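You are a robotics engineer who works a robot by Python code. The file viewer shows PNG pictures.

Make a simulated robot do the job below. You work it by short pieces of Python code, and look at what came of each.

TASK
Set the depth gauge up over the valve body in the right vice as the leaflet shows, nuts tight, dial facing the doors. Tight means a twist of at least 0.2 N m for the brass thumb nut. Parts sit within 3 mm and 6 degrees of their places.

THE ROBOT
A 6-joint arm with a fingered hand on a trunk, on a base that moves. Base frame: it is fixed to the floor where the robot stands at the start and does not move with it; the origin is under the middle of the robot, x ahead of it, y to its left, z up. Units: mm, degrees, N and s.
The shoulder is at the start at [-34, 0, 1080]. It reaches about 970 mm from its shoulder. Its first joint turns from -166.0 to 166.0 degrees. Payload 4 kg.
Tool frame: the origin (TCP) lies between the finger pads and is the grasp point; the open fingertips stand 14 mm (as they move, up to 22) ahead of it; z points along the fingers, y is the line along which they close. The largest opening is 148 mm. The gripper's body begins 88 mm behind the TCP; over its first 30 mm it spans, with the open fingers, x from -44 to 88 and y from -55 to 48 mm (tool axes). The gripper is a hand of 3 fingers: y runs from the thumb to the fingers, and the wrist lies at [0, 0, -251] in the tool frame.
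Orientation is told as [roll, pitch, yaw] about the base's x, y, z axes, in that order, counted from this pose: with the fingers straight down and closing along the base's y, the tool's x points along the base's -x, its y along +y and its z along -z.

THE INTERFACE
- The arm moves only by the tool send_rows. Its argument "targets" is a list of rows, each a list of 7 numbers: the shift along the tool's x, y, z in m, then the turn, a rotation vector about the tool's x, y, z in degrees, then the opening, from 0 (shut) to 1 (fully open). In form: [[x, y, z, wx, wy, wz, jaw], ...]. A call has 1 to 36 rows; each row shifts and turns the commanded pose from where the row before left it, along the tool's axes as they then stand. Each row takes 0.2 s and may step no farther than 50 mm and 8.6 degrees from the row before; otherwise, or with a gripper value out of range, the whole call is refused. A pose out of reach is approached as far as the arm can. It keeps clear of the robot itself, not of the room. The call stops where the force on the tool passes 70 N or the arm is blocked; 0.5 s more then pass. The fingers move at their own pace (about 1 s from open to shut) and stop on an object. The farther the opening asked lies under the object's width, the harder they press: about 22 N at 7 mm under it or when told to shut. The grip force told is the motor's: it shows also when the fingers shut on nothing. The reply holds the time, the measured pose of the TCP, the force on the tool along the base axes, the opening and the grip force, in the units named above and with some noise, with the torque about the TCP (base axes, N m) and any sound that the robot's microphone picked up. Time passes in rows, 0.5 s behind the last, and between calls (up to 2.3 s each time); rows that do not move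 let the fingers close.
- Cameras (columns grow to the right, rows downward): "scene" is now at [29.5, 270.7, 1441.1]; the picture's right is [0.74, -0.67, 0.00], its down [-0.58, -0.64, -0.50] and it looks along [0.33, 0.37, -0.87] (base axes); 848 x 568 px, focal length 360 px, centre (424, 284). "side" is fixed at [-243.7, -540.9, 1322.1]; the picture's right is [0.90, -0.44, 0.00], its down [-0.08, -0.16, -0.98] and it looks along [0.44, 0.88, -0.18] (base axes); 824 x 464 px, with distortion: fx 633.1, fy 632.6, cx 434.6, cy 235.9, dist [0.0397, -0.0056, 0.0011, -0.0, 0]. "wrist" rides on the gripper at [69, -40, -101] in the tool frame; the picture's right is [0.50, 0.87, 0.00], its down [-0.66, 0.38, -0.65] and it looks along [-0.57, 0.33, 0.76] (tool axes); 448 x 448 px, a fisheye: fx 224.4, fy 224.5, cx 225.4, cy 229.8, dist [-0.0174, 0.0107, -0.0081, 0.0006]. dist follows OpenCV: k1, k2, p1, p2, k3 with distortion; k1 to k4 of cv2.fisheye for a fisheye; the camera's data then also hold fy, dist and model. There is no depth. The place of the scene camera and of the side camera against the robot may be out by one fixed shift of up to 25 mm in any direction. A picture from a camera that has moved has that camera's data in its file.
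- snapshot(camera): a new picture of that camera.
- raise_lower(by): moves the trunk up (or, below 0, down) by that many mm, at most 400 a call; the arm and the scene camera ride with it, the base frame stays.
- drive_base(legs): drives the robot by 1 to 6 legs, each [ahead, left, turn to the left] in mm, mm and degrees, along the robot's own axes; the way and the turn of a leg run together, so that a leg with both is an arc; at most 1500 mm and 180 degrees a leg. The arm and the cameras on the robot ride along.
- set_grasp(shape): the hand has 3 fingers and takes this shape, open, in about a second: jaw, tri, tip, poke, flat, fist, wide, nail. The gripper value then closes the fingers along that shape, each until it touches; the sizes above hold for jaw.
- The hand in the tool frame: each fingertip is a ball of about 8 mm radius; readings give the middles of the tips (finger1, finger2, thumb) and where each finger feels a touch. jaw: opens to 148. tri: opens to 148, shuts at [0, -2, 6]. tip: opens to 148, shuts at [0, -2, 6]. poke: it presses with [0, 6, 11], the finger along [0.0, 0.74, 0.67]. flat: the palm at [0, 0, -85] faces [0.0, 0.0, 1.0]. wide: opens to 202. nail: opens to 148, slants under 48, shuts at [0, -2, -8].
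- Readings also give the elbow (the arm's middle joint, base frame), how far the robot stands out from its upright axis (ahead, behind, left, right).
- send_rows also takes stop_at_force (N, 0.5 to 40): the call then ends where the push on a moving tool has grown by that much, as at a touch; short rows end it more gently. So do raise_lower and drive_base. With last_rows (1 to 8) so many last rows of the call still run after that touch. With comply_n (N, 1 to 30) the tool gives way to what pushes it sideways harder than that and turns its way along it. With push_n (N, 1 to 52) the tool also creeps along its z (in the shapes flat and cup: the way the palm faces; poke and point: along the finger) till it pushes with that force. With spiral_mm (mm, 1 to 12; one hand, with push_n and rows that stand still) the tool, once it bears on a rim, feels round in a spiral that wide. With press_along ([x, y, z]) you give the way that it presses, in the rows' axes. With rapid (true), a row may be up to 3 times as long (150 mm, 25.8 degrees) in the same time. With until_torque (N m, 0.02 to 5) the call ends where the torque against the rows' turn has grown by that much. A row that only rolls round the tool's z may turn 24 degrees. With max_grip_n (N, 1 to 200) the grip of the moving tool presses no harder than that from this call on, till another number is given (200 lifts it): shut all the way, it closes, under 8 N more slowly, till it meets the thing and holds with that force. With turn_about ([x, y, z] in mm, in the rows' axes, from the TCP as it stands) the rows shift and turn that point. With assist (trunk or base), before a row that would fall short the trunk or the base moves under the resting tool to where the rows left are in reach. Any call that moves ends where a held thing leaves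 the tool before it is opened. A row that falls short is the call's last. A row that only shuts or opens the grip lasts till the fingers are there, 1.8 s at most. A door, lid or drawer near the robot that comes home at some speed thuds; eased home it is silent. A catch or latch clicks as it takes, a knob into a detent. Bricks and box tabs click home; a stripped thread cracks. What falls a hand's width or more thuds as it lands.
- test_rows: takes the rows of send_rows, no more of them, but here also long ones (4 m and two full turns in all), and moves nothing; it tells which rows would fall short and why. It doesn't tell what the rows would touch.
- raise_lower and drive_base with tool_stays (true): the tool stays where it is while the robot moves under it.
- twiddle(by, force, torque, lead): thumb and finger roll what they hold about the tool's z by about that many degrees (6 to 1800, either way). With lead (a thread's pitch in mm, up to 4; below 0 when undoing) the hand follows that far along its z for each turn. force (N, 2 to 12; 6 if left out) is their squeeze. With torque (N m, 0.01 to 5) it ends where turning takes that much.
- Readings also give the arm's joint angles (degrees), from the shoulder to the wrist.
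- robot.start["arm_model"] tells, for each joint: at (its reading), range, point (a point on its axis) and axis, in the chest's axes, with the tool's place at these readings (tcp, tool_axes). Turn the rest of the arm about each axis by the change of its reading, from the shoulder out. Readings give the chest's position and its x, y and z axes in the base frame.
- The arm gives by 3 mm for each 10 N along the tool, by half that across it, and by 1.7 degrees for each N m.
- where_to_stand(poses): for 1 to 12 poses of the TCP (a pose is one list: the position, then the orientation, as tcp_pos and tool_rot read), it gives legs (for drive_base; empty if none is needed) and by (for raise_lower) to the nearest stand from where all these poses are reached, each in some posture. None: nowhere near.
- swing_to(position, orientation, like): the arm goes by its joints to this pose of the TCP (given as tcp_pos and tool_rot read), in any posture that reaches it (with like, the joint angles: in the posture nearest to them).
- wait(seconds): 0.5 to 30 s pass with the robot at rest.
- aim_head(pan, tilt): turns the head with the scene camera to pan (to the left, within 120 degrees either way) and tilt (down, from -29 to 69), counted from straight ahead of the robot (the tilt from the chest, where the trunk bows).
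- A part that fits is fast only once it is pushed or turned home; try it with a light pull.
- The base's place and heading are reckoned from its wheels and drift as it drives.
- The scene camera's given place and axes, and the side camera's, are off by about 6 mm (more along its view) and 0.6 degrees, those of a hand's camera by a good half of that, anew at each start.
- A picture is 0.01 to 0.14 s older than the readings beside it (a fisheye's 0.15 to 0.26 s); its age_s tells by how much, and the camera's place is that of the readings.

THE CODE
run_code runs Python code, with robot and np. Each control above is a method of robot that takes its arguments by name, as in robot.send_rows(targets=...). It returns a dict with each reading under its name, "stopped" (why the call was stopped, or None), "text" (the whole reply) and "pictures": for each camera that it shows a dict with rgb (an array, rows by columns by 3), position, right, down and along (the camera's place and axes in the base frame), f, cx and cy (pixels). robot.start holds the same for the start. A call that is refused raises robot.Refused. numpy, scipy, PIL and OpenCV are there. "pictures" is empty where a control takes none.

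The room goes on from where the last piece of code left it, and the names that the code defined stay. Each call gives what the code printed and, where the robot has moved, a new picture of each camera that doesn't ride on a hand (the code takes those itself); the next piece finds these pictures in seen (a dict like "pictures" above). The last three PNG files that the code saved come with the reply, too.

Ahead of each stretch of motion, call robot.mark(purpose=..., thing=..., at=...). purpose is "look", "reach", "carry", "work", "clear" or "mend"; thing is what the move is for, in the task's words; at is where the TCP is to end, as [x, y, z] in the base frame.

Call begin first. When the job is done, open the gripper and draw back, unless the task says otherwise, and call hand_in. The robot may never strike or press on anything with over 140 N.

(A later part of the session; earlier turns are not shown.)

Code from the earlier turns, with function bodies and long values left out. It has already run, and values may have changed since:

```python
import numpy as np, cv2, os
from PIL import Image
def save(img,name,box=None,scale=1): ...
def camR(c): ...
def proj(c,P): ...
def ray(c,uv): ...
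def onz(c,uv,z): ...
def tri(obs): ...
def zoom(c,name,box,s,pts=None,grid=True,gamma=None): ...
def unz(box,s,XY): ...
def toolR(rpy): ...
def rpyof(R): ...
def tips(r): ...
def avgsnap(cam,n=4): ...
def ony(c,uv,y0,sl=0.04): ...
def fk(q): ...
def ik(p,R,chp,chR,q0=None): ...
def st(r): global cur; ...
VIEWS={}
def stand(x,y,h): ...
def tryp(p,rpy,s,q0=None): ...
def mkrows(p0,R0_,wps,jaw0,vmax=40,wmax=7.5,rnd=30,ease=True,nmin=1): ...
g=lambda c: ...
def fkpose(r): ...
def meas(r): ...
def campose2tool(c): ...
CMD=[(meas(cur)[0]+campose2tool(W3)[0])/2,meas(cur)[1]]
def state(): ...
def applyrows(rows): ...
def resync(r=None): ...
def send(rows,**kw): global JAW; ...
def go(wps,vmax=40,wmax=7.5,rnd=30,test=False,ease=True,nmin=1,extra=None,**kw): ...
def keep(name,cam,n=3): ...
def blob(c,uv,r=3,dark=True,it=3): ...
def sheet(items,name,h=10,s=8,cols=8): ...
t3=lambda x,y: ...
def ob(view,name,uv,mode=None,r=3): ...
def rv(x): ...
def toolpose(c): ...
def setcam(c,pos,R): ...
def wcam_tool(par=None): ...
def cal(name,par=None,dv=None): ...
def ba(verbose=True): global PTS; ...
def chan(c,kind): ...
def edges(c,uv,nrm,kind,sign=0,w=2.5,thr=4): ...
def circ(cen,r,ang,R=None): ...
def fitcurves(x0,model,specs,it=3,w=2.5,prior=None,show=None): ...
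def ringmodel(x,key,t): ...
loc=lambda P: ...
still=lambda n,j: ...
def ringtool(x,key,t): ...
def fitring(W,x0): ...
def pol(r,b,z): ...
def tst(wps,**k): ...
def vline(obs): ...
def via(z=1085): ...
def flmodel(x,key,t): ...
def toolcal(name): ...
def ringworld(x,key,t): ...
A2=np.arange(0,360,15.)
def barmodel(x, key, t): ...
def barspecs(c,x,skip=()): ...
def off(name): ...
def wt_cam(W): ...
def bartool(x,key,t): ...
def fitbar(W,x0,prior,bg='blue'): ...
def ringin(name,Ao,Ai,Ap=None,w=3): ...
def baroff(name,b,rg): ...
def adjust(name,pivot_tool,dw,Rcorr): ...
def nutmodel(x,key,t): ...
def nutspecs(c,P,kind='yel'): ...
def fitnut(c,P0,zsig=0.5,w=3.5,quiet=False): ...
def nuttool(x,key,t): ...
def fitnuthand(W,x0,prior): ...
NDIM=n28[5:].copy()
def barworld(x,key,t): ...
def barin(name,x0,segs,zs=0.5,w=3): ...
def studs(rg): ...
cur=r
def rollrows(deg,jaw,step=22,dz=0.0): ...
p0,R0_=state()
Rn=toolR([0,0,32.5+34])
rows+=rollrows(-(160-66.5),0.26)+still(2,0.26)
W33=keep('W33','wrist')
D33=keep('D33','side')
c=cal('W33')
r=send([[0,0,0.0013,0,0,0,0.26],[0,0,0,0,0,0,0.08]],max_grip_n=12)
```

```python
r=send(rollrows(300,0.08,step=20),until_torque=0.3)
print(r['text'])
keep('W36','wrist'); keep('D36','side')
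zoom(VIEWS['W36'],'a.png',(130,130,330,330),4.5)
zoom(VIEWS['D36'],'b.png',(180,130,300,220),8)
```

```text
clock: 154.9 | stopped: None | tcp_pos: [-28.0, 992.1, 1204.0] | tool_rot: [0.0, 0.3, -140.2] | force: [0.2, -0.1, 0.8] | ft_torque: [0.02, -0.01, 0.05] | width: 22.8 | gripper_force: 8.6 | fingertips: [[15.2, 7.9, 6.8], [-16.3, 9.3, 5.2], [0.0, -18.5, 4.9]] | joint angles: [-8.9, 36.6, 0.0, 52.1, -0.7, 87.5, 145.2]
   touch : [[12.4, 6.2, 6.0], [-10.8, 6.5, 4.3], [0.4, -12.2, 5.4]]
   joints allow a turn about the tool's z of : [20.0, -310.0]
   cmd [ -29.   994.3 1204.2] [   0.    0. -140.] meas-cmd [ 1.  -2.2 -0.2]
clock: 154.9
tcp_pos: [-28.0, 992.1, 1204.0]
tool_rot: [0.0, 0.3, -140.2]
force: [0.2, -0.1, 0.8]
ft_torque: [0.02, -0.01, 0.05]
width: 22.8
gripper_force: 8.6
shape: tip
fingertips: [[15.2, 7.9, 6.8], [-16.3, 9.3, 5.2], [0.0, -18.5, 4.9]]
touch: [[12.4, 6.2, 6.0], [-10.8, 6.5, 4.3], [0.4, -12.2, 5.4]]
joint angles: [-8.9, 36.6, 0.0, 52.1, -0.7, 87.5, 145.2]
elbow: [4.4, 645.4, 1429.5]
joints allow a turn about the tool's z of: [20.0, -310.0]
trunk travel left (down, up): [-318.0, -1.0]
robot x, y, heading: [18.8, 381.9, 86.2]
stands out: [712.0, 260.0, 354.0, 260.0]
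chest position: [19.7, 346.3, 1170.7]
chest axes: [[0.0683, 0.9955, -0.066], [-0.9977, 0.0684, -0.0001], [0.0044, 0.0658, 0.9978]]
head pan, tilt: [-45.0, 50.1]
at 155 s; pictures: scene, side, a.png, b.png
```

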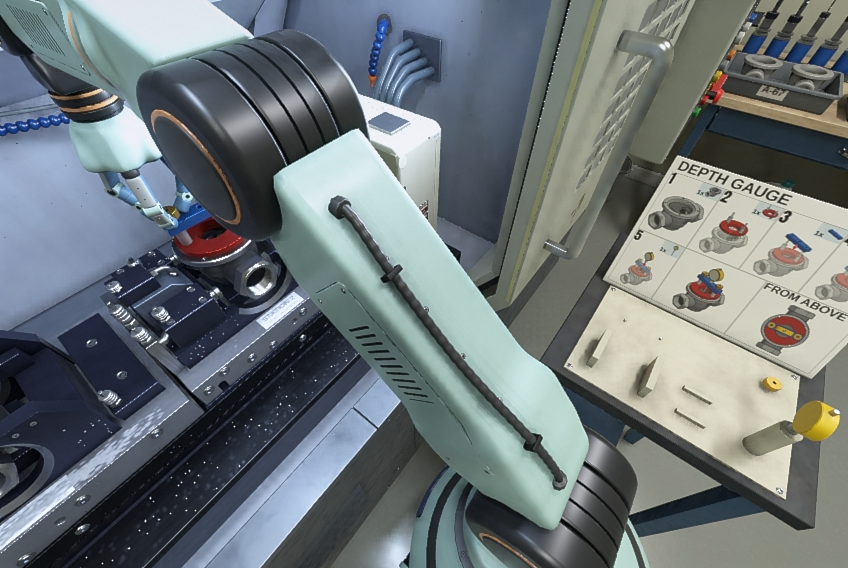

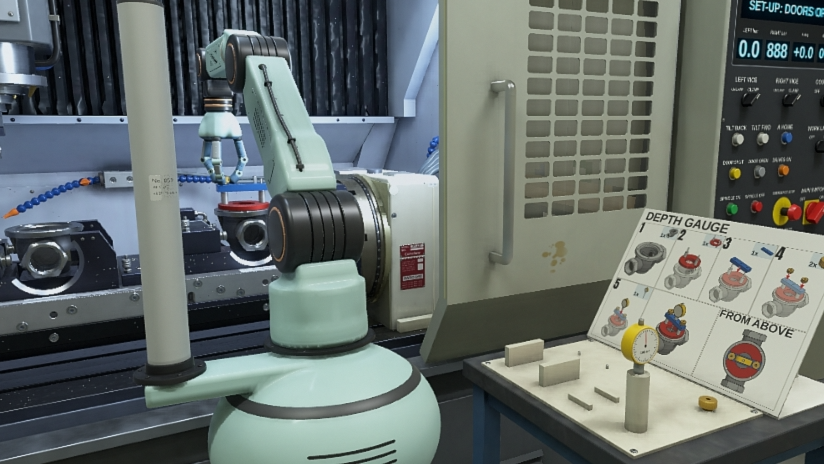

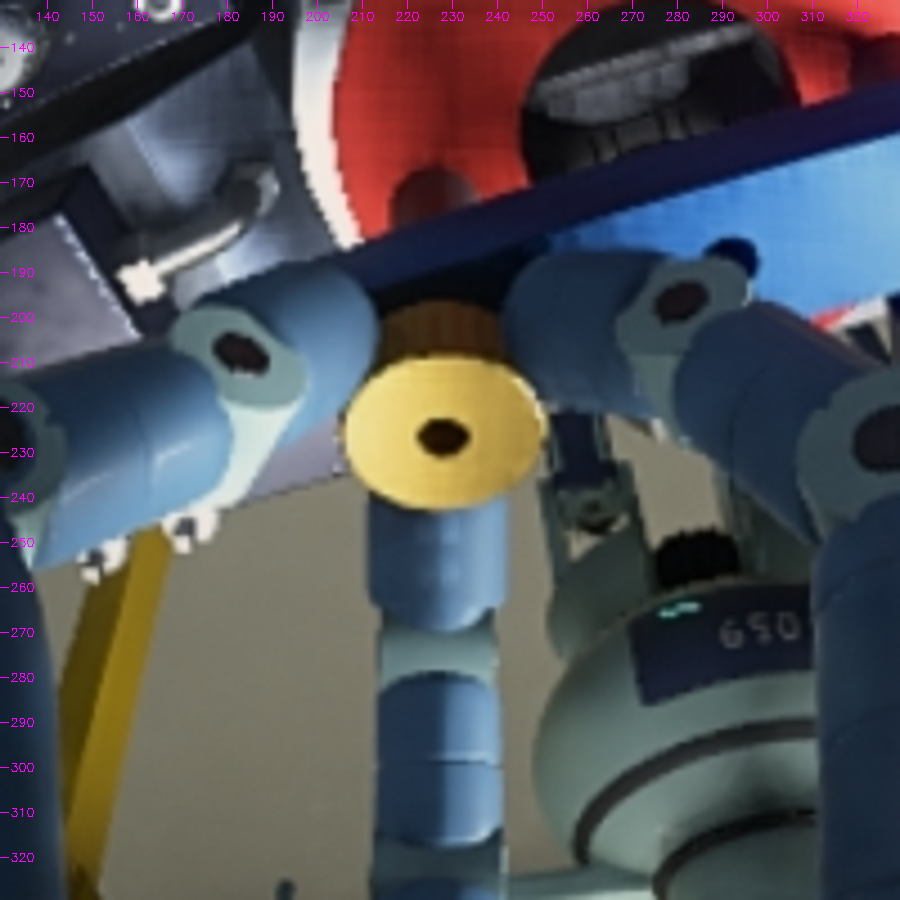

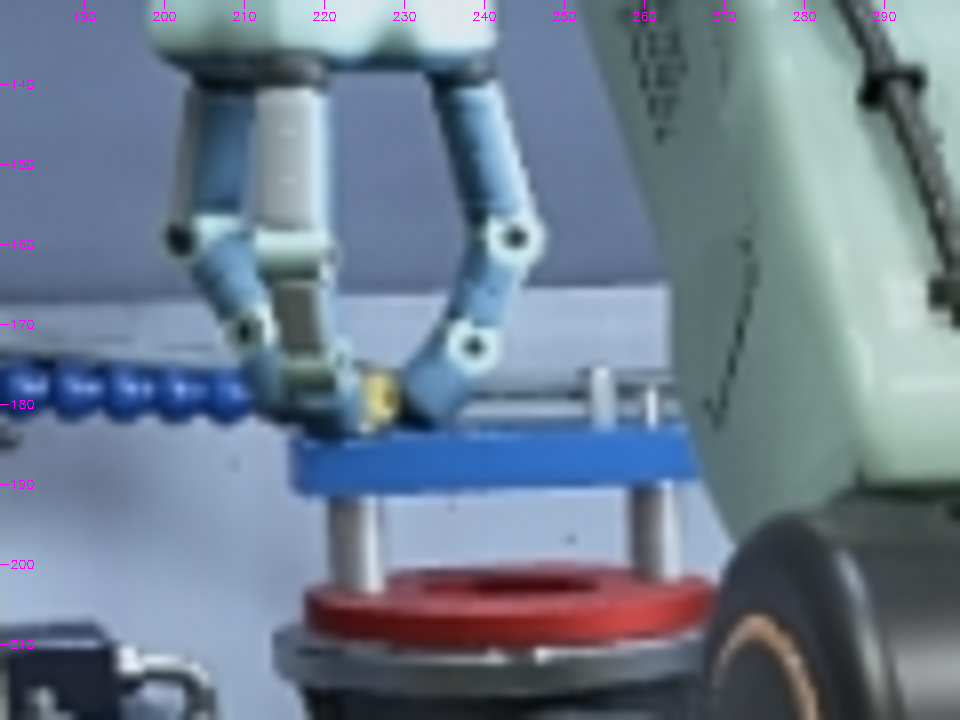

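```python
def vshift(a,b,box):
    x0,y0,x1,y1=box
    A_=VIEWS[a]['rgb'][y0:y1,x0:x1].astype(float).mean(1); B_=VIEWS[b]['rgb'][y0-4:y1+4,x0:x1].astype(float).mean(1)
    best=[]
    for s in np.arange(-3,3.01,0.02):
        Bi=np.stack([np.interp(np.arange(y1-y0)+4+s,np.arange(y1-y0+8),B_[:,k]) for k in range(3)],1)
        g=(Bi*A_).sum()/(Bi*Bi).sum()
        best.append((((g*Bi-A_)**2).sum(),s))
    return round(min(best)[1],2)
BOX={'bridgeL':(228,187,240,196),'bridgeR':(246,186,258,195),'ringL':(219,200,222,212),'ringLb':(224,205,232,212),'ringR':(252,205,262,212),'flange':(224,212,250,220)}
for n in ['D31','D32','D33','D36']:
    print(n,{k:vshift('D34',n,b) for k,b in BOX.items()})
ims=[]
for n in ['D34','D36']:
    zoom(VIEWS[n],'t.png',(205,168,270,220),9); ims.append(np.array(Image.open('t.png')))
Image.fromarray(np.hstack(ims)).save('a.png')
r=robot.wait(seconds=0.5) if False else None
```

```text
D31 {'bridgeL': np.float64(-0.04), 'bridgeR': np.float64(-0.02), 'ringL': np.float64(0.12), 'ringLb': np.float64(0.14), 'ringR': np.float64(-0.02), 'flange': np.float64(0.0)}
D32 {'bridgeL': np.float64(0.0), 'bridgeR': np.float64(0.0), 'ringL': np.float64(0.0), 'ringLb': np.float64(0.0), 'ringR': np.float64(0.0), 'flange': np.float64(0.02)}
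D33 {'bridgeL': np.float64(0.0), 'bridgeR': np.float64(0.0), 'ringL': np.float64(0.02), 'ringLb': np.float64(0.0), 'ringR': np.float64(0.0), 'flange': np.float64(0.0)}
D36 {'bridgeL': np.float64(-0.38), 'bridgeR': np.float64(-0.18), 'ringL': np.float64(-0.68), 'ringLb': np.float64(-0.72), 'ringR': np.float64(-0.12), 'flange': np.float64(0.0)}
at 155 s; pictures: t.png, a.png
```

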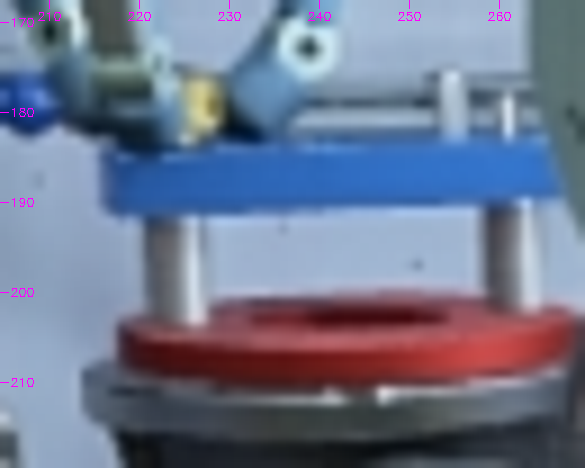

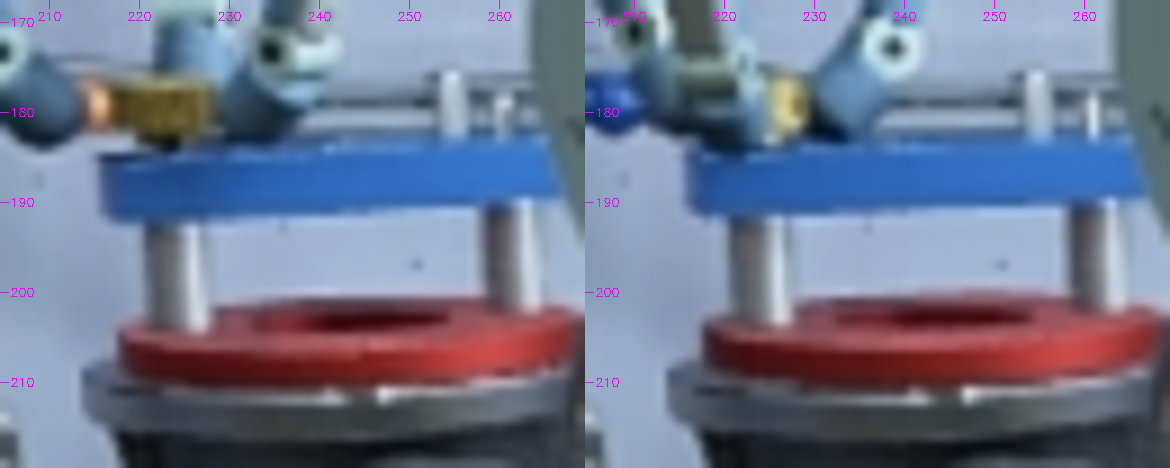

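```python
JO=0.24; JC=0.08
r=send([[0,0,0.0016,0,0,0,JC],[0,0,0,0,0,0,JO]]+rollrows(-312,JO,step=24)+[[0,0,-0.0008,0,0,0,JO],[0,0,0,0,0,0,JC]],max_grip_n=12)
keep('W37','wrist'); keep('D37','side')
print({k:vshift('D34','D37',b) for k,b in BOX.items()})
zoom(VIEWS['W37'],'a.png',(130,130,330,330),4.5)
zoom(VIEWS['D37'],'b.png',(205,168,270,220),9)
```

```text
clock: 160.0 | stopped: None | tcp_pos: [-28.1, 991.1, 1203.9] | tool_rot: [0.1, -0.2, 172.1] | force: [-1.0, -0.2, -0.2] | ft_torque: [-0.01, -0.04, 0.0] | width: 27.5 | gripper_force: 7.8 | fingertips: [[15.1, 8.4, 4.5], [-16.3, 9.3, 5.2], [-0.3, -19.5, 5.2]] | joint angles: [-8.8, 36.6, 0.0, 52.0, -0.4, 87.8, -167.1]
   touch : [[10.7, 5.7, 3.5], [-11.4, 6.2, 4.2], [-0.2, -14.4, 4.5]]
   joints allow a turn about the tool's z of : [340.0, 0.0]
   cmd [ -29.   994.3 1203.4] [  0.   0. 172.] meas-cmd [ 0.9 -3.2  0.5]
{'bridgeL': np.float64(-0.06), 'bridgeR': np.float64(-0.02), 'ringL': np.float64(0.02), 'ringLb': np.float64(0.0), 'ringR': np.float64(-0.02), 'flange': np.float64(0.0)}
at 160 s; pictures: scene, side, a.png, b.png
```

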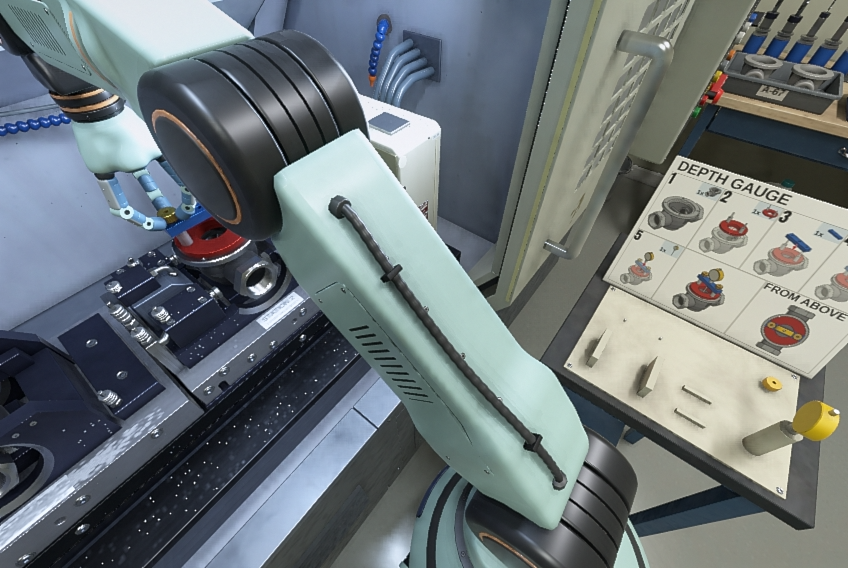

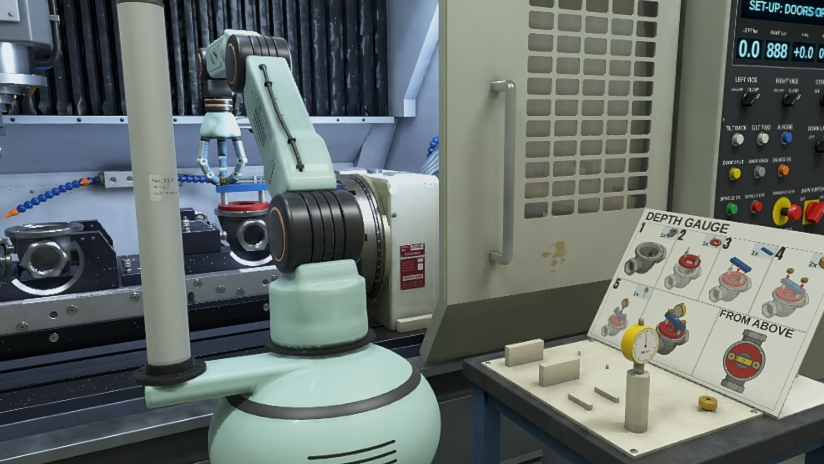

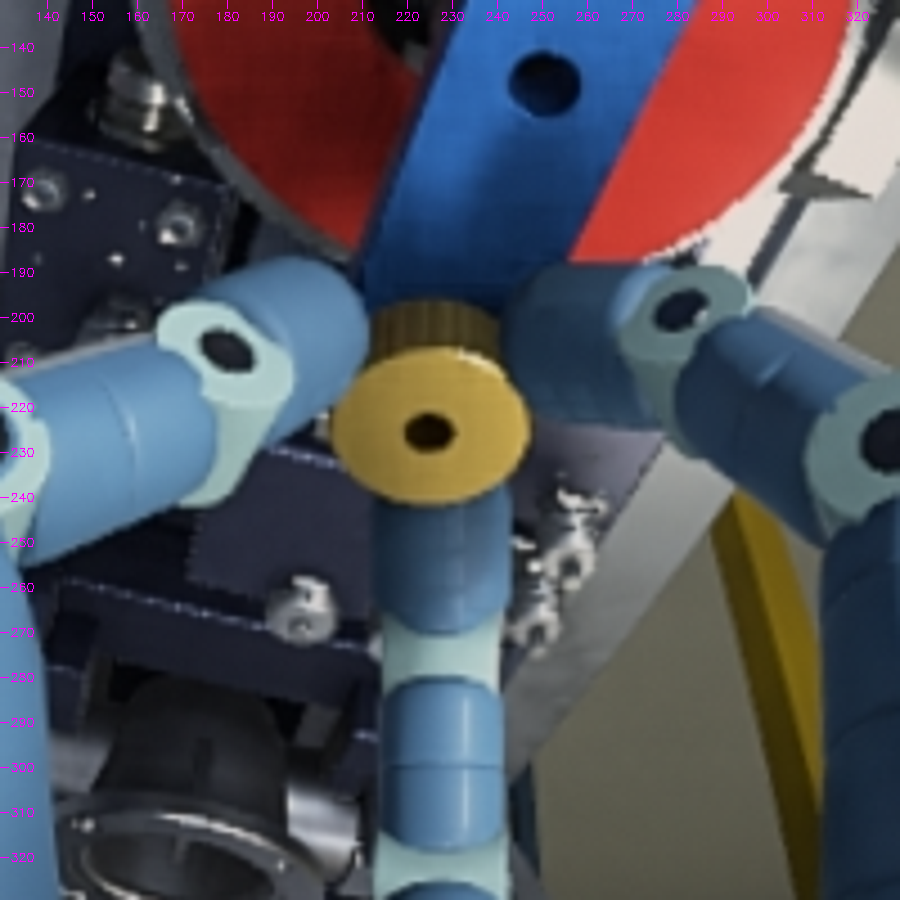

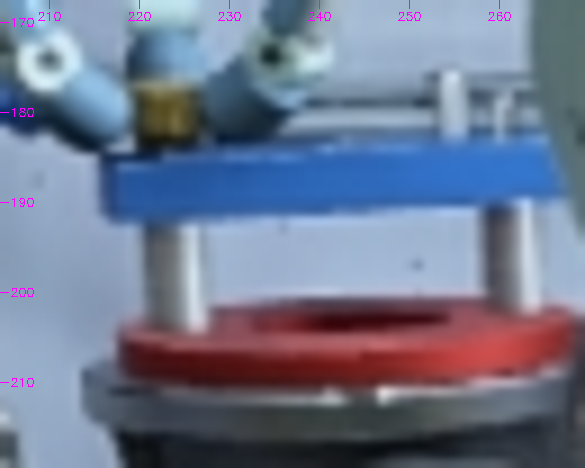

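```python
def trow(dw,roll,j):
    d=CMD[1].T@np.array(dw,float)/1000
    return [float(d[0]),float(d[1]),float(d[2]),0,0,float(roll),float(j)]
r=send([trow([0,0.8,-1.5],8,JC)]+rollrows(310,JC,step=20),until_torque=0.3)
keep('W38','wrist'); keep('D38','side')
print({k:vshift('D34','D38',b) for k,b in BOX.items()})
zoom(VIEWS['W38'],'a.png',(130,130,330,330),4.5)
zoom(VIEWS['D38'],'b.png',(205,168,270,220),9)
```

```text
clock: 163.9 | stopped: None | tcp_pos: [-29.2, 994.6, 1202.3] | tool_rot: [0.0, 0.2, -146.2] | force: [0.6, -0.3, -0.3] | ft_torque: [0.02, -0.01, 0.05] | width: 27.1 | gripper_force: 9.1 | fingertips: [[14.6, 8.0, 3.6], [-16.3, 9.3, 5.2], [0.4, -18.9, 5.0]] | joint angles: [-9.0, 36.9, 0.0, 51.8, -0.7, 87.6, 151.2]
   touch : [[10.3, 6.2, 3.9], [-11.4, 5.9, 4.9], [-0.3, -14.0, 4.5]]
   joints allow a turn about the tool's z of : [20.0, -320.0]
   cmd [ -29.   995.1 1201.9] [   0.    0. -146.] meas-cmd [-0.2 -0.5  0.4]
{'bridgeL': np.float64(-0.04), 'bridgeR': np.float64(0.02), 'ringL': np.float64(0.14), 'ringLb': np.float64(0.0), 'ringR': np.float64(-0.02), 'flange': np.float64(0.0)}
at 164 s; pictures: scene, side, a.png, b.png
```

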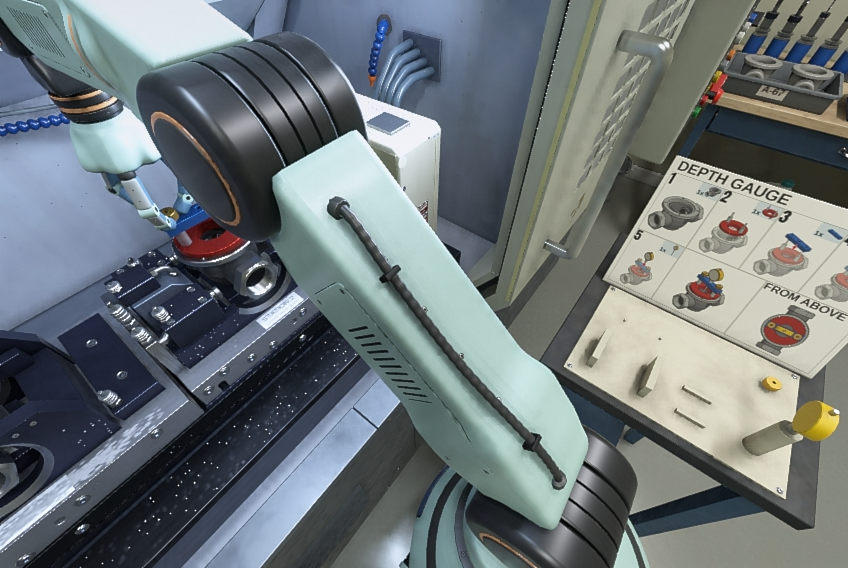

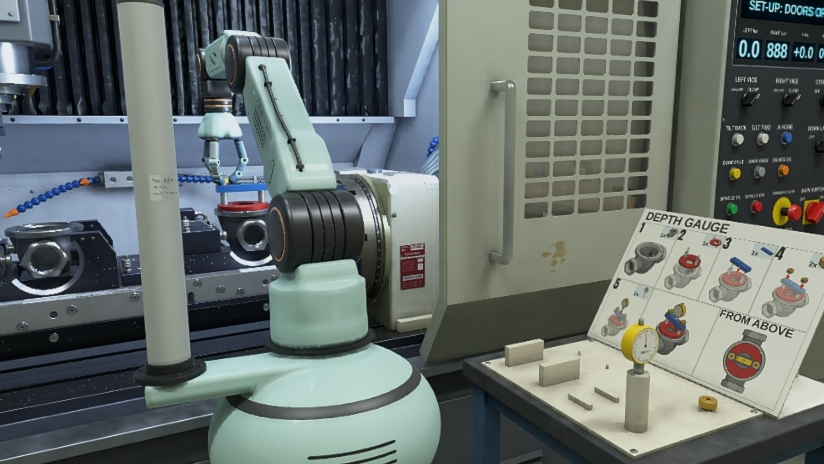

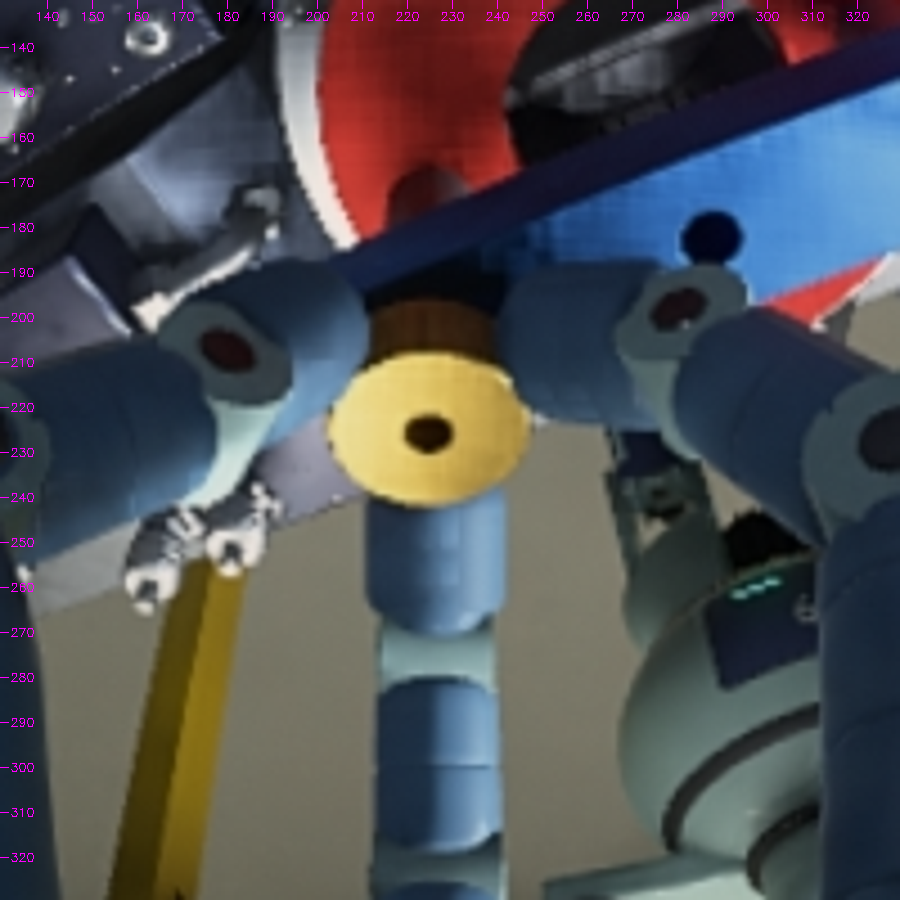

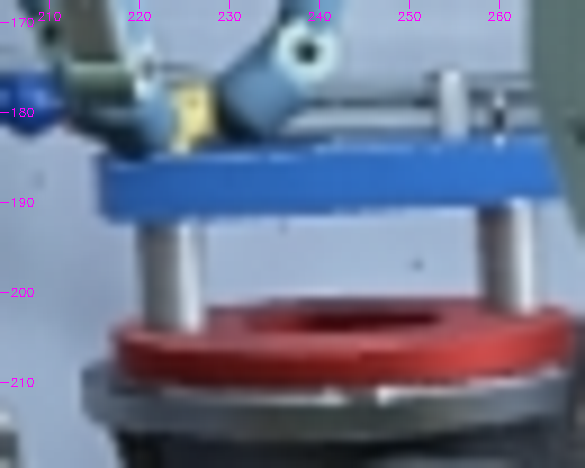

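```python
def back(deg=318,dw=(0,0,0.5),grip=12):
    rows=[[0,0,0,0,0,0,JO]]+rollrows(-deg,JO,step=24)
    R1=CMD[1]@rv([0,0,-deg]); d=R1.T@np.array(dw,float)/1000
    rows+=[[float(d[0]),float(d[1]),float(d[2]),0,0,0,JO],[0,0,0,0,0,0,JC]]
    return send(rows,max_grip_n=grip)
r=back(312,(0.3,-0.4,0.5),14)
keep('W39','wrist'); keep('D39','side')
print({k:vshift('D34','D39',b) for k,b in BOX.items()})
zoom(VIEWS['W39'],'a.png',(130,130,330,330),4.5)
zoom(VIEWS['D39'],'b.png',(205,168,270,220),9)
```

```text
clock: 168.8 | stopped: None | tcp_pos: [-28.7, 993.2, 1203.3] | tool_rot: [-0.1, -0.1, 165.9] | force: [0.1, -0.7, -0.2] | ft_torque: [-0.02, -0.04, 0.04] | width: 23.5 | gripper_force: 12.5 | fingertips: [[15.1, 7.4, 4.6], [-16.4, 10.3, 6.4], [0.4, -18.9, 5.0]] | joint angles: [-8.9, 36.7, 0.0, 52.0, -0.6, 87.5, -161.0]
   touch : [[8.5, 6.8, 4.9], [-12.3, 7.6, 5.5], [0.0, -14.5, 4.6]]
   joints allow a turn about the tool's z of : [330.0, -10.0]
   cmd [ -28.7  994.7 1202.4] [  0.   0. 166.] meas-cmd [ 0.  -1.5  0.9]
{'bridgeL': np.float64(-0.1), 'bridgeR': np.float64(0.02), 'ringL': np.float64(0.12), 'ringLb': np.float64(0.02), 'ringR': np.float64(-0.02), 'flange': np.float64(0.0)}
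at 169 s; pictures: scene, side, a.png, b.png
```

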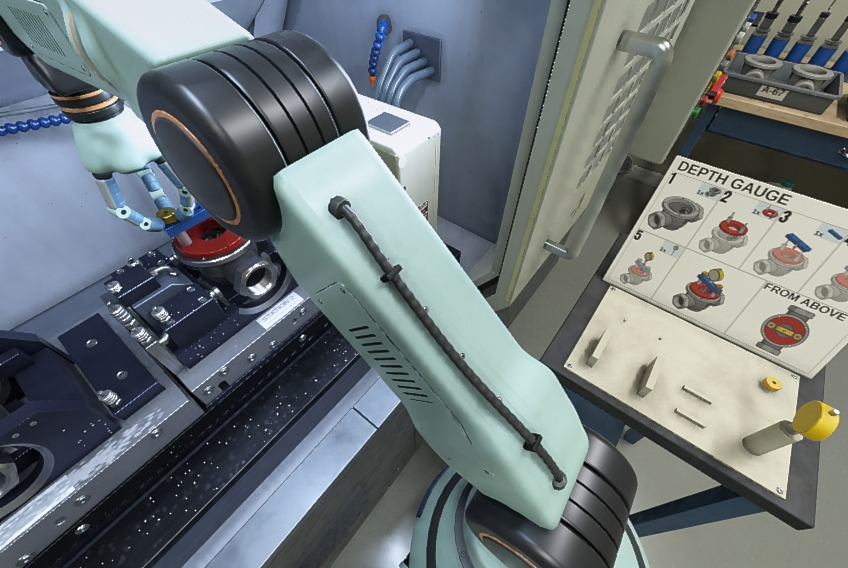

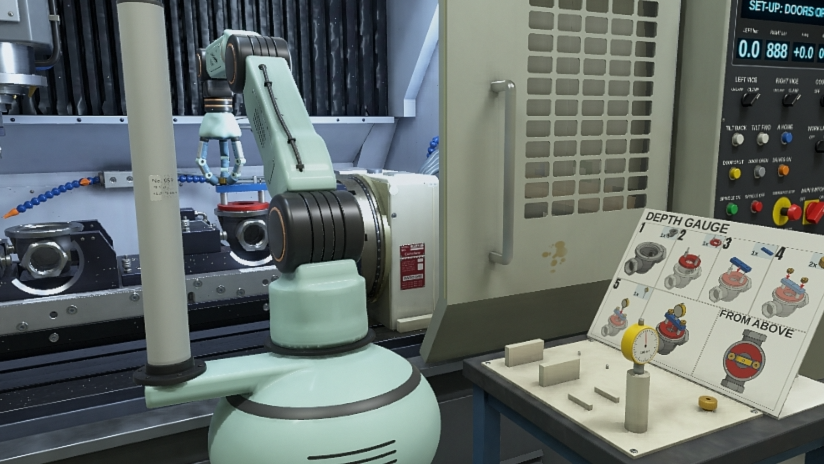

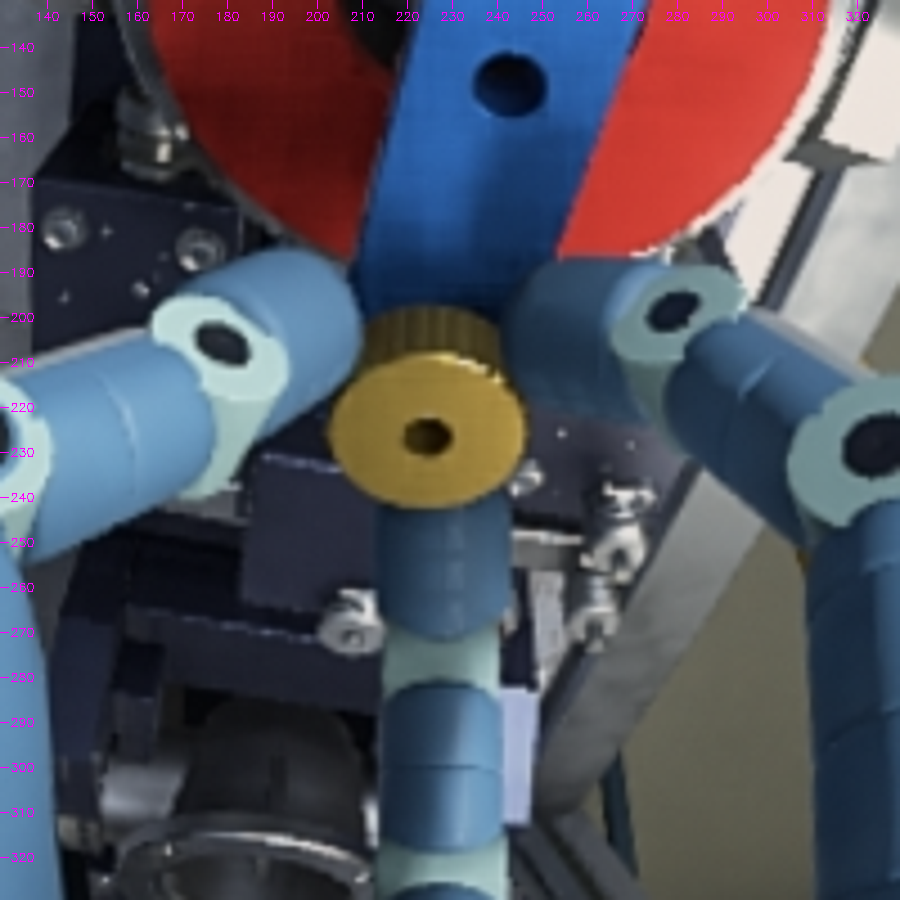

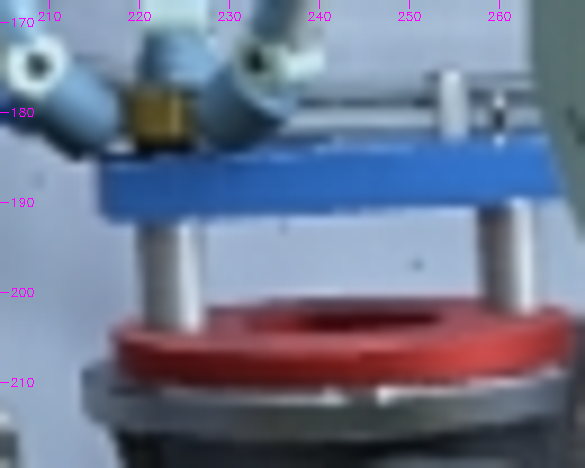

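```python
r=send([trow([0,0,-1.2],8,JC)]+rollrows(310,JC,step=18),until_torque=0.3)
keep('W40','wrist'); keep('D40','side')
print({k:vshift('D34','D40',b) for k,b in BOX.items()})
zoom(VIEWS['W40'],'a.png',(130,130,330,330),4.5)
zoom(VIEWS['D40'],'b.png',(205,168,270,220),9)
```

```text
clock: 173.9 | stopped: None | tcp_pos: [-25.9, 992.8, 1204.1] | tool_rot: [-0.2, -0.1, -151.8] | force: [3.7, -2.1, 0.2] | ft_torque: [0.06, -0.01, 0.17] | width: 22.0 | gripper_force: 13.6 | fingertips: [[6.7, 9.5, 1.7], [-6.8, 11.2, 3.3], [0.4, -23.0, 6.6]] | joint angles: [-8.7, 36.6, 0.0, 52.3, -0.4, 87.3, 156.6]
   touch : [[2.5, 3.9, 2.4], [-5.6, 5.7, 3.5], [-1.8, -18.2, 7.5]]
   joints allow a turn about the tool's z of : [10.0, -330.0]
   cmd [ -28.7  994.7 1201.2] [   0.    0. -152.] meas-cmd [ 2.8 -1.9  2.9]
{'bridgeL': np.float64(-1.02), 'bridgeR': np.float64(-1.66), 'ringL': np.float64(-0.08), 'ringLb': np.float64(-0.74), 'ringR': np.float64(-0.36), 'flange': np.float64(0.0)}
at 174 s; pictures: scene, side, a.png, b.png
```

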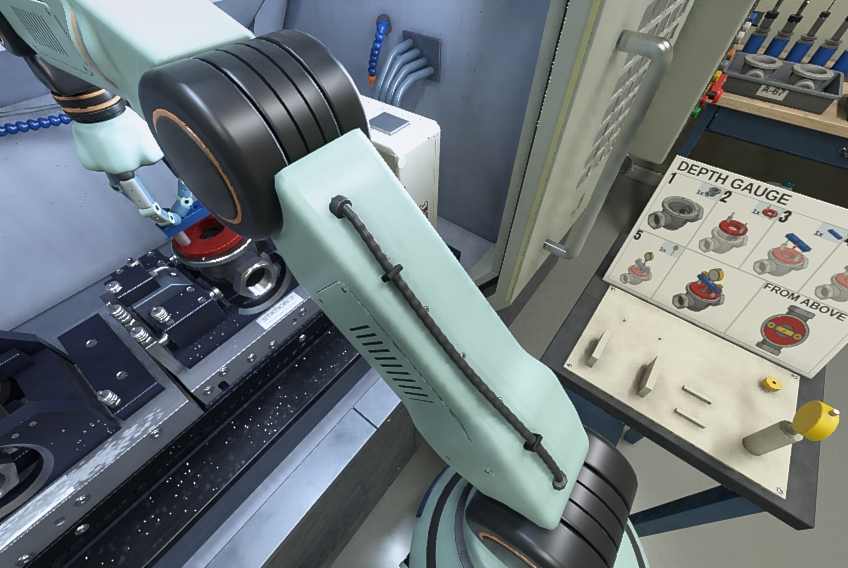

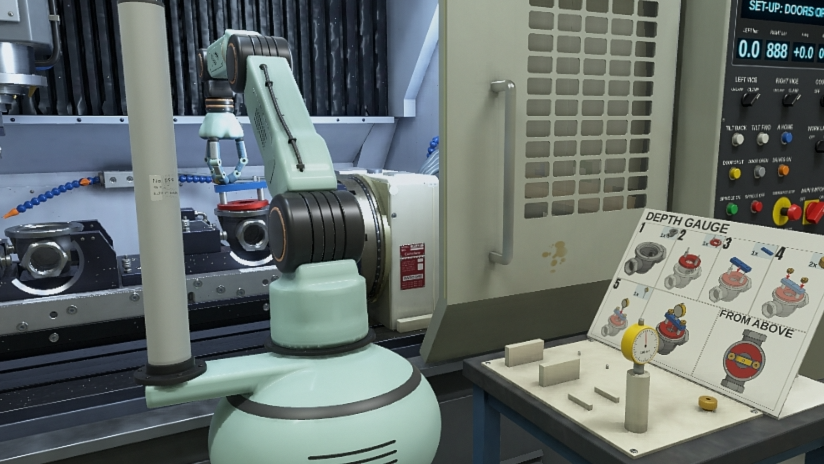

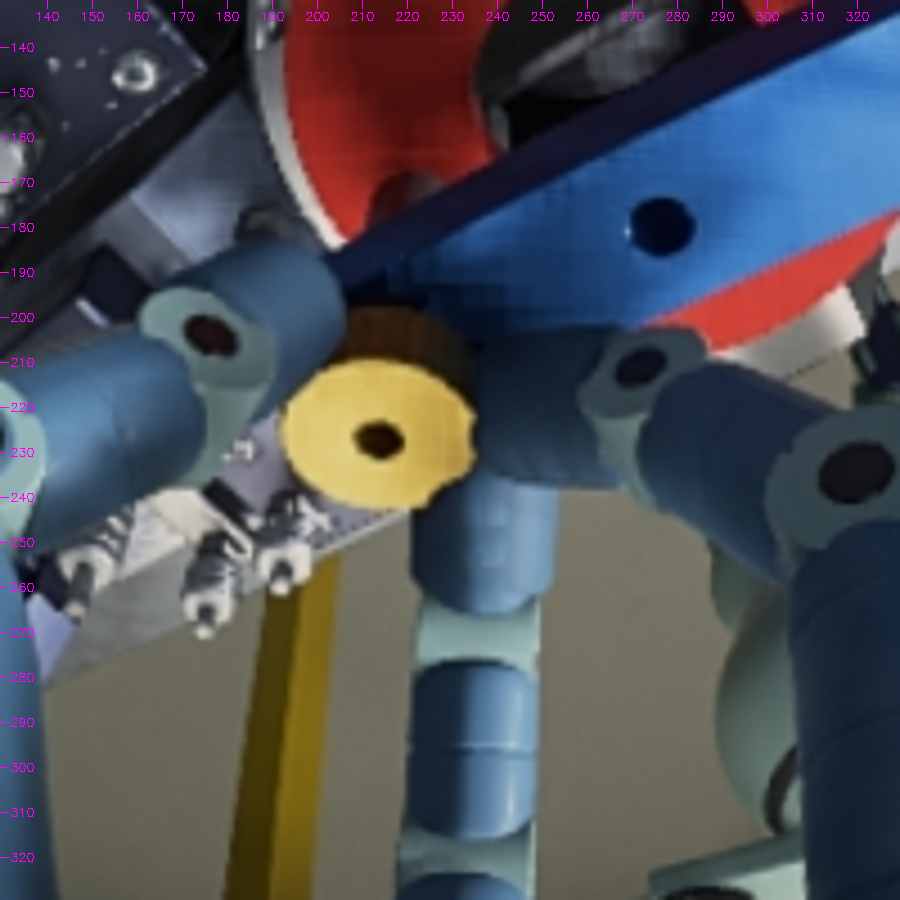

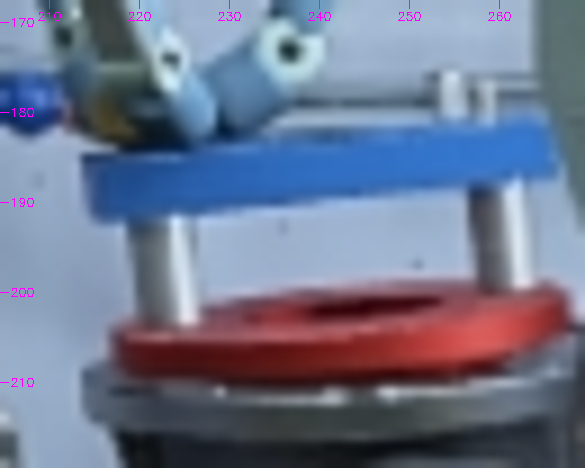

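```python
robot.mark(purpose='mend',thing='red ring, tipped while tightening the left nut',at=[-28.7,994.7,1201.2])
r=send([[0,0,0,0,0,-3,0.12],[0,0,0,0,0,-3,0.15],[0,0,0,0,0,-3,0.18],[0,0,0,0,0,-3,0.21],[0,0,0,0,0,0,0.24],[0,0,0,0,0,0,0.28]]+still(2,0.28))
print(r['text'])
keep('W41','wrist'); keep('D41','side')
print({k:vshift('D34','D41',b) for k,b in BOX.items()})
zoom(VIEWS['W41'],'a.png',(130,130,330,330),4.5)
zoom(VIEWS['D41'],'b.png',(205,168,270,220),9)
```

```text
clock: 176.5 | stopped: None | tcp_pos: [-27.3, 992.3, 1201.3] | tool_rot: [-0.1, 0.0, -140.0] | force: [-0.1, 0.5, -0.4] | ft_torque: [0.02, -0.02, -0.01] | width: 41.6 | gripper_force: 0.1 | fingertips: [[24.1, 14.2, 5.6], [-24.9, 14.8, 6.5], [-0.1, -27.9, 5.9]] | joint angles: [-8.8, 36.5, 0.0, 52.5, -0.5, 87.1, 144.9]
   mean force : [-0.03, -0.03, -0.08]
   joints allow a turn about the tool's z of : [20.0, -310.0]
   cmd [ -28.7  994.7 1201.2] [   0.    0. -140.] meas-cmd [ 1.4 -2.4  0.1]
clock: 176.5
tcp_pos: [-27.3, 992.3, 1201.3]
tool_rot: [-0.1, 0.0, -140.0]
force: [-0.1, 0.5, -0.4]
mean force: [-0.03, -0.03, -0.08]
ft_torque: [0.02, -0.02, -0.01]
width: 41.6
gripper_force: 0.1
shape: tip
fingertips: [[24.1, 14.2, 5.6], [-24.9, 14.8, 6.5], [-0.1, -27.9, 5.9]]
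joint angles: [-8.8, 36.5, 0.0, 52.5, -0.5, 87.1, 144.9]
elbow: [4.6, 650.1, 1430.0]
joints allow a turn about the tool's z of: [20.0, -310.0]
trunk travel left (down, up): [-318.0, -1.0]
robot x, y, heading: [18.8, 381.9, 86.2]
stands out: [712.0, 260.0, 354.0, 260.0]
chest position: [19.8, 346.0, 1170.7]
chest axes: [[0.0683, 0.9955, -0.0657], [-0.9977, 0.0684, 0.0], [0.0045, 0.0655, 0.9978]]
head pan, tilt: [-45.0, 50.1]
{'bridgeL': np.float64(-0.02), 'bridgeR': np.float64(-0.02), 'ringL': np.float64(0.28), 'ringLb': np.float64(0.0), 'ringR': np.float64(0.02), 'flange': np.float64(0.0)}
at 177 s; pictures: scene, side, a.png, b.png
```

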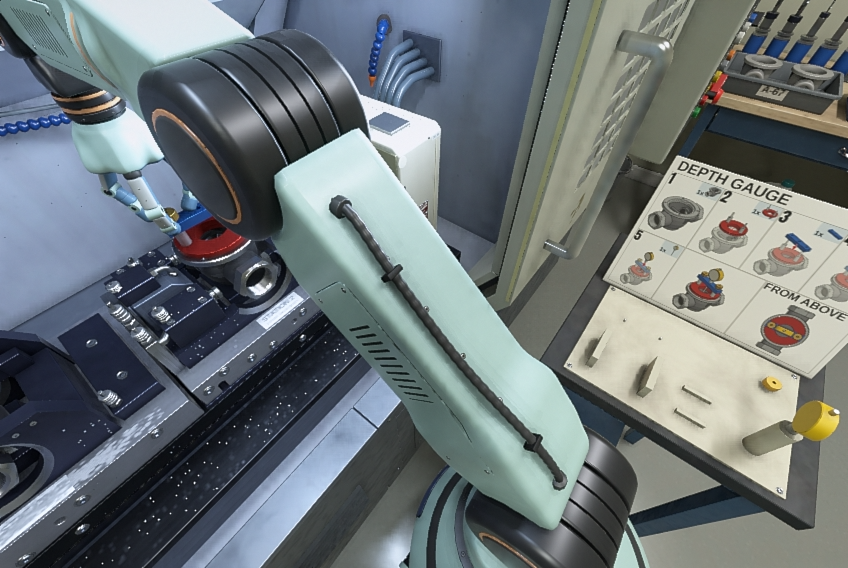

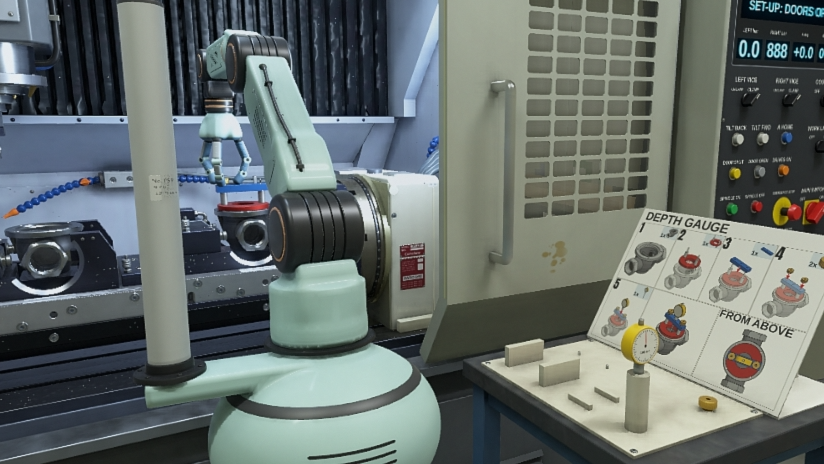

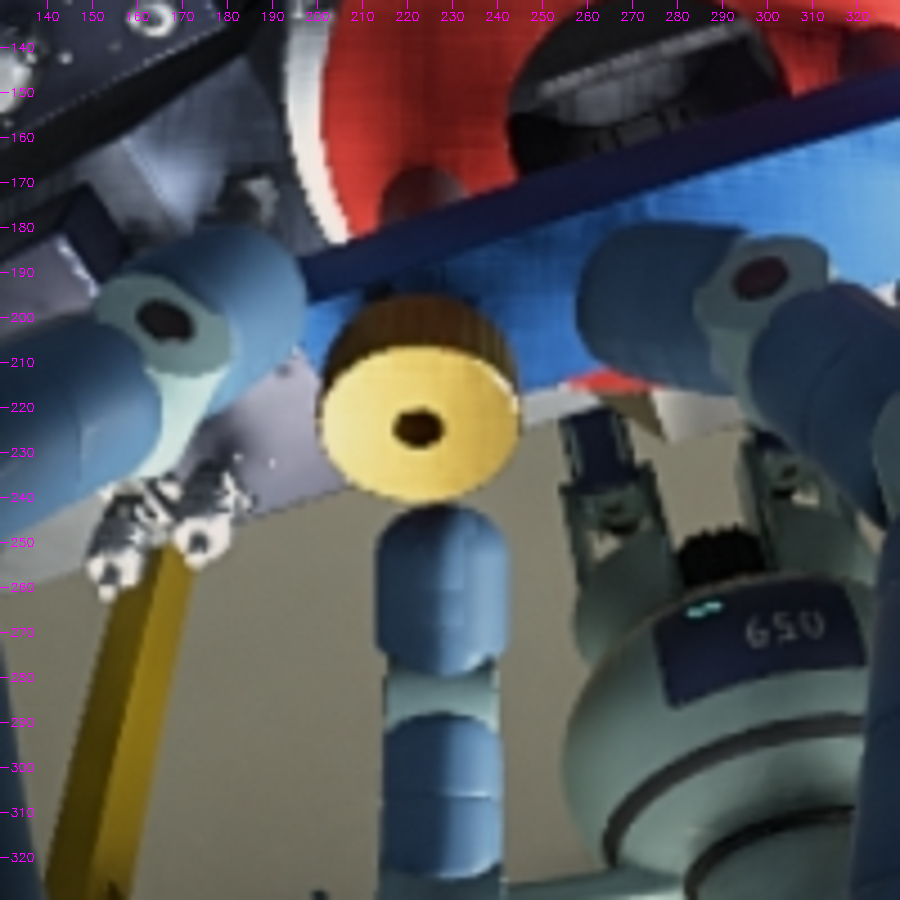

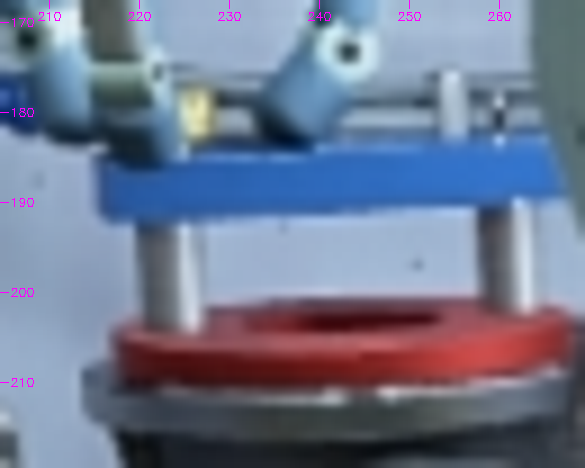

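```python
print(NDIM)
def holepx(name,guess,rad=8):
    im=VIEWS[name]['rgb'].astype(float); x,y=guess
    Y,X=np.mgrid[:im.shape[0],:im.shape[1]]
    g=im[...,0]
    for it in range(3):
        d=np.hypot(X-x,(Y-y)*1.2); m=d<rad; ring=(d>=rad)&(d<rad+2)
        bg=np.median(g[ring]); lo=np.percentile(g[m],5)
        w=np.clip((bg-g)/(bg-lo)-0.25,0,0.5)*m
        x,y=(w*X).sum()/w.sum(),(w*Y).sum()/w.sum()
    return np.array([x,y])
for n,g in [('W35',(227.5,227)),('W36',(228,226.5)),('W37',(225,225.5)),('W38',(225,225.5)),('W39',(224.5,226.5)),('W41',(222.5,224.8))]:
    h=holepx(n,g); c=cal(n); p,R=toolcal(n)
    out=[]
    for z in (1202.7,1204,1205.5):
        P=onz(c,h,z); out.append((P[:2].round(1),(R.T@(P-p)).round(1)))
    print(n,h.round(1),p.round(1),out)
```

```text
[12.8  12.28  3.21]
W35 [227.8 227.2] [ -27.7  992.1 1203.5] [(array([-31. , 991.8]), array([-3. ,  1.4,  0.8])), (array([-29.9, 992. ]), array([-2. ,  0.8, -0.5])), (array([-28.7, 992.2]), array([-0.9,  0.2, -2. ]))]
W36 [228.2 226.7] [ -28.2  993.2 1203.7] [(array([-29.3, 990.3]), array([-2.7,  1.5,  1. ])), (array([-29. , 991.4]), array([-1.8,  0.9, -0.3])), (array([-28.5, 992.6]), array([-0.7,  0.3, -1.8]))]
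W37 [224.8 225.7] [ -28.3  991.8 1203.3] [(array([-30.9, 993. ]), array([-2.8, -0.8,  0.7])), (array([-29.9, 993.4]), array([-1.8, -1.3, -0.6])), (array([-28.7, 993.9]), array([-0.7, -1.9, -2.2]))]
W38 [224.9 226. ] [ -28.6  994.  1202.6] [(array([-31.1, 993.5]), array([-2.4, -0.9, -0.1])), (array([-30.6, 994.4]), array([-1.5, -1.5, -1.4])), (array([-30.1, 995.5]), array([-0.4, -2.1, -2.9]))]
W39 [224.6 226.7] [ -28.5  993.4 1203.2] [(array([-31.7, 994.7]), array([-3.4, -0.6,  0.5])), (array([-30.6, 995. ]), array([-2.4, -1.1, -0.8])), (array([-29.4, 995.4]), array([-1.3, -1.7, -2.3]))]
W41 [222.7 224.8] [ -27.4  992.8 1200.9] [(array([-30.2, 994.5]), array([-1.1, -3.2, -1.8])), (array([-29.9, 995.5]), array([-0.1, -3.7, -3.1])), (array([-29.4, 996.6]), array([ 1. , -4.3, -4.5]))]
at 177 s; pictures: none, as the robot has not moved
```

```python
robot.mark(purpose='work',thing='brass thumb nut on the left stud',at=[-30,995.2,1202.6])
p,R=state()
rows=[trow([-2.4,2.3,1.4],-8,0.26)]+rollrows(-82,0.24,step=22)+still(2,0.24)
r=send(rows,max_grip_n=200)
keep('W42','wrist')
h=holepx('W42',(227,224)); c=cal('W42'); p,R=toolcal('W42')
for z in (1202.7,1203.7,1204.7):
    P=onz(c,h,z); print(h,p,P,R.T@(P-p))
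zoom(VIEWS['W42'],'a.png',(130,130,330,330),4.5)
```

```text
clock: 178.0 | stopped: None | tcp_pos: [-29.7, 994.9, 1202.5] | tool_rot: [0.0, 0.2, -49.9] | force: [-0.4, -0.1, 0.4] | ft_torque: [0.02, -0.02, 0.03] | width: 35.4 | gripper_force: 0.1 | fingertips: [[23.1, 12.3, 6.1], [-23.1, 13.5, 6.1], [0.4, -25.7, 5.9]] | joint angles: [-9.0, 37.2, 0.0, 51.2, -0.5, 87.8, 55.0]
   mean force : [-0.14, -0.07, -0.31]
   joints allow a turn about the tool's z of : [110.0, -220.0]
   cmd [ -31.1  997.  1202.6] [  0.   0. -50.] meas-cmd [ 1.4 -2.1 -0.1]
[226.41 226.46] [ -29.88  995.74 1202.07] [ -28.85  994.16 1202.7 ] [-1.87 -0.23 -0.64]
[226.41 226.46] [ -29.88  995.74 1202.07] [ -29.64  994.44 1203.7 ] [-1.14 -0.65 -1.64]
[226.41 226.46] [ -29.88  995.74 1202.07] [ -30.42  994.72 1204.7 ] [-0.41 -1.07 -2.63]
at 178 s; pictures: scene, side, a.png
```

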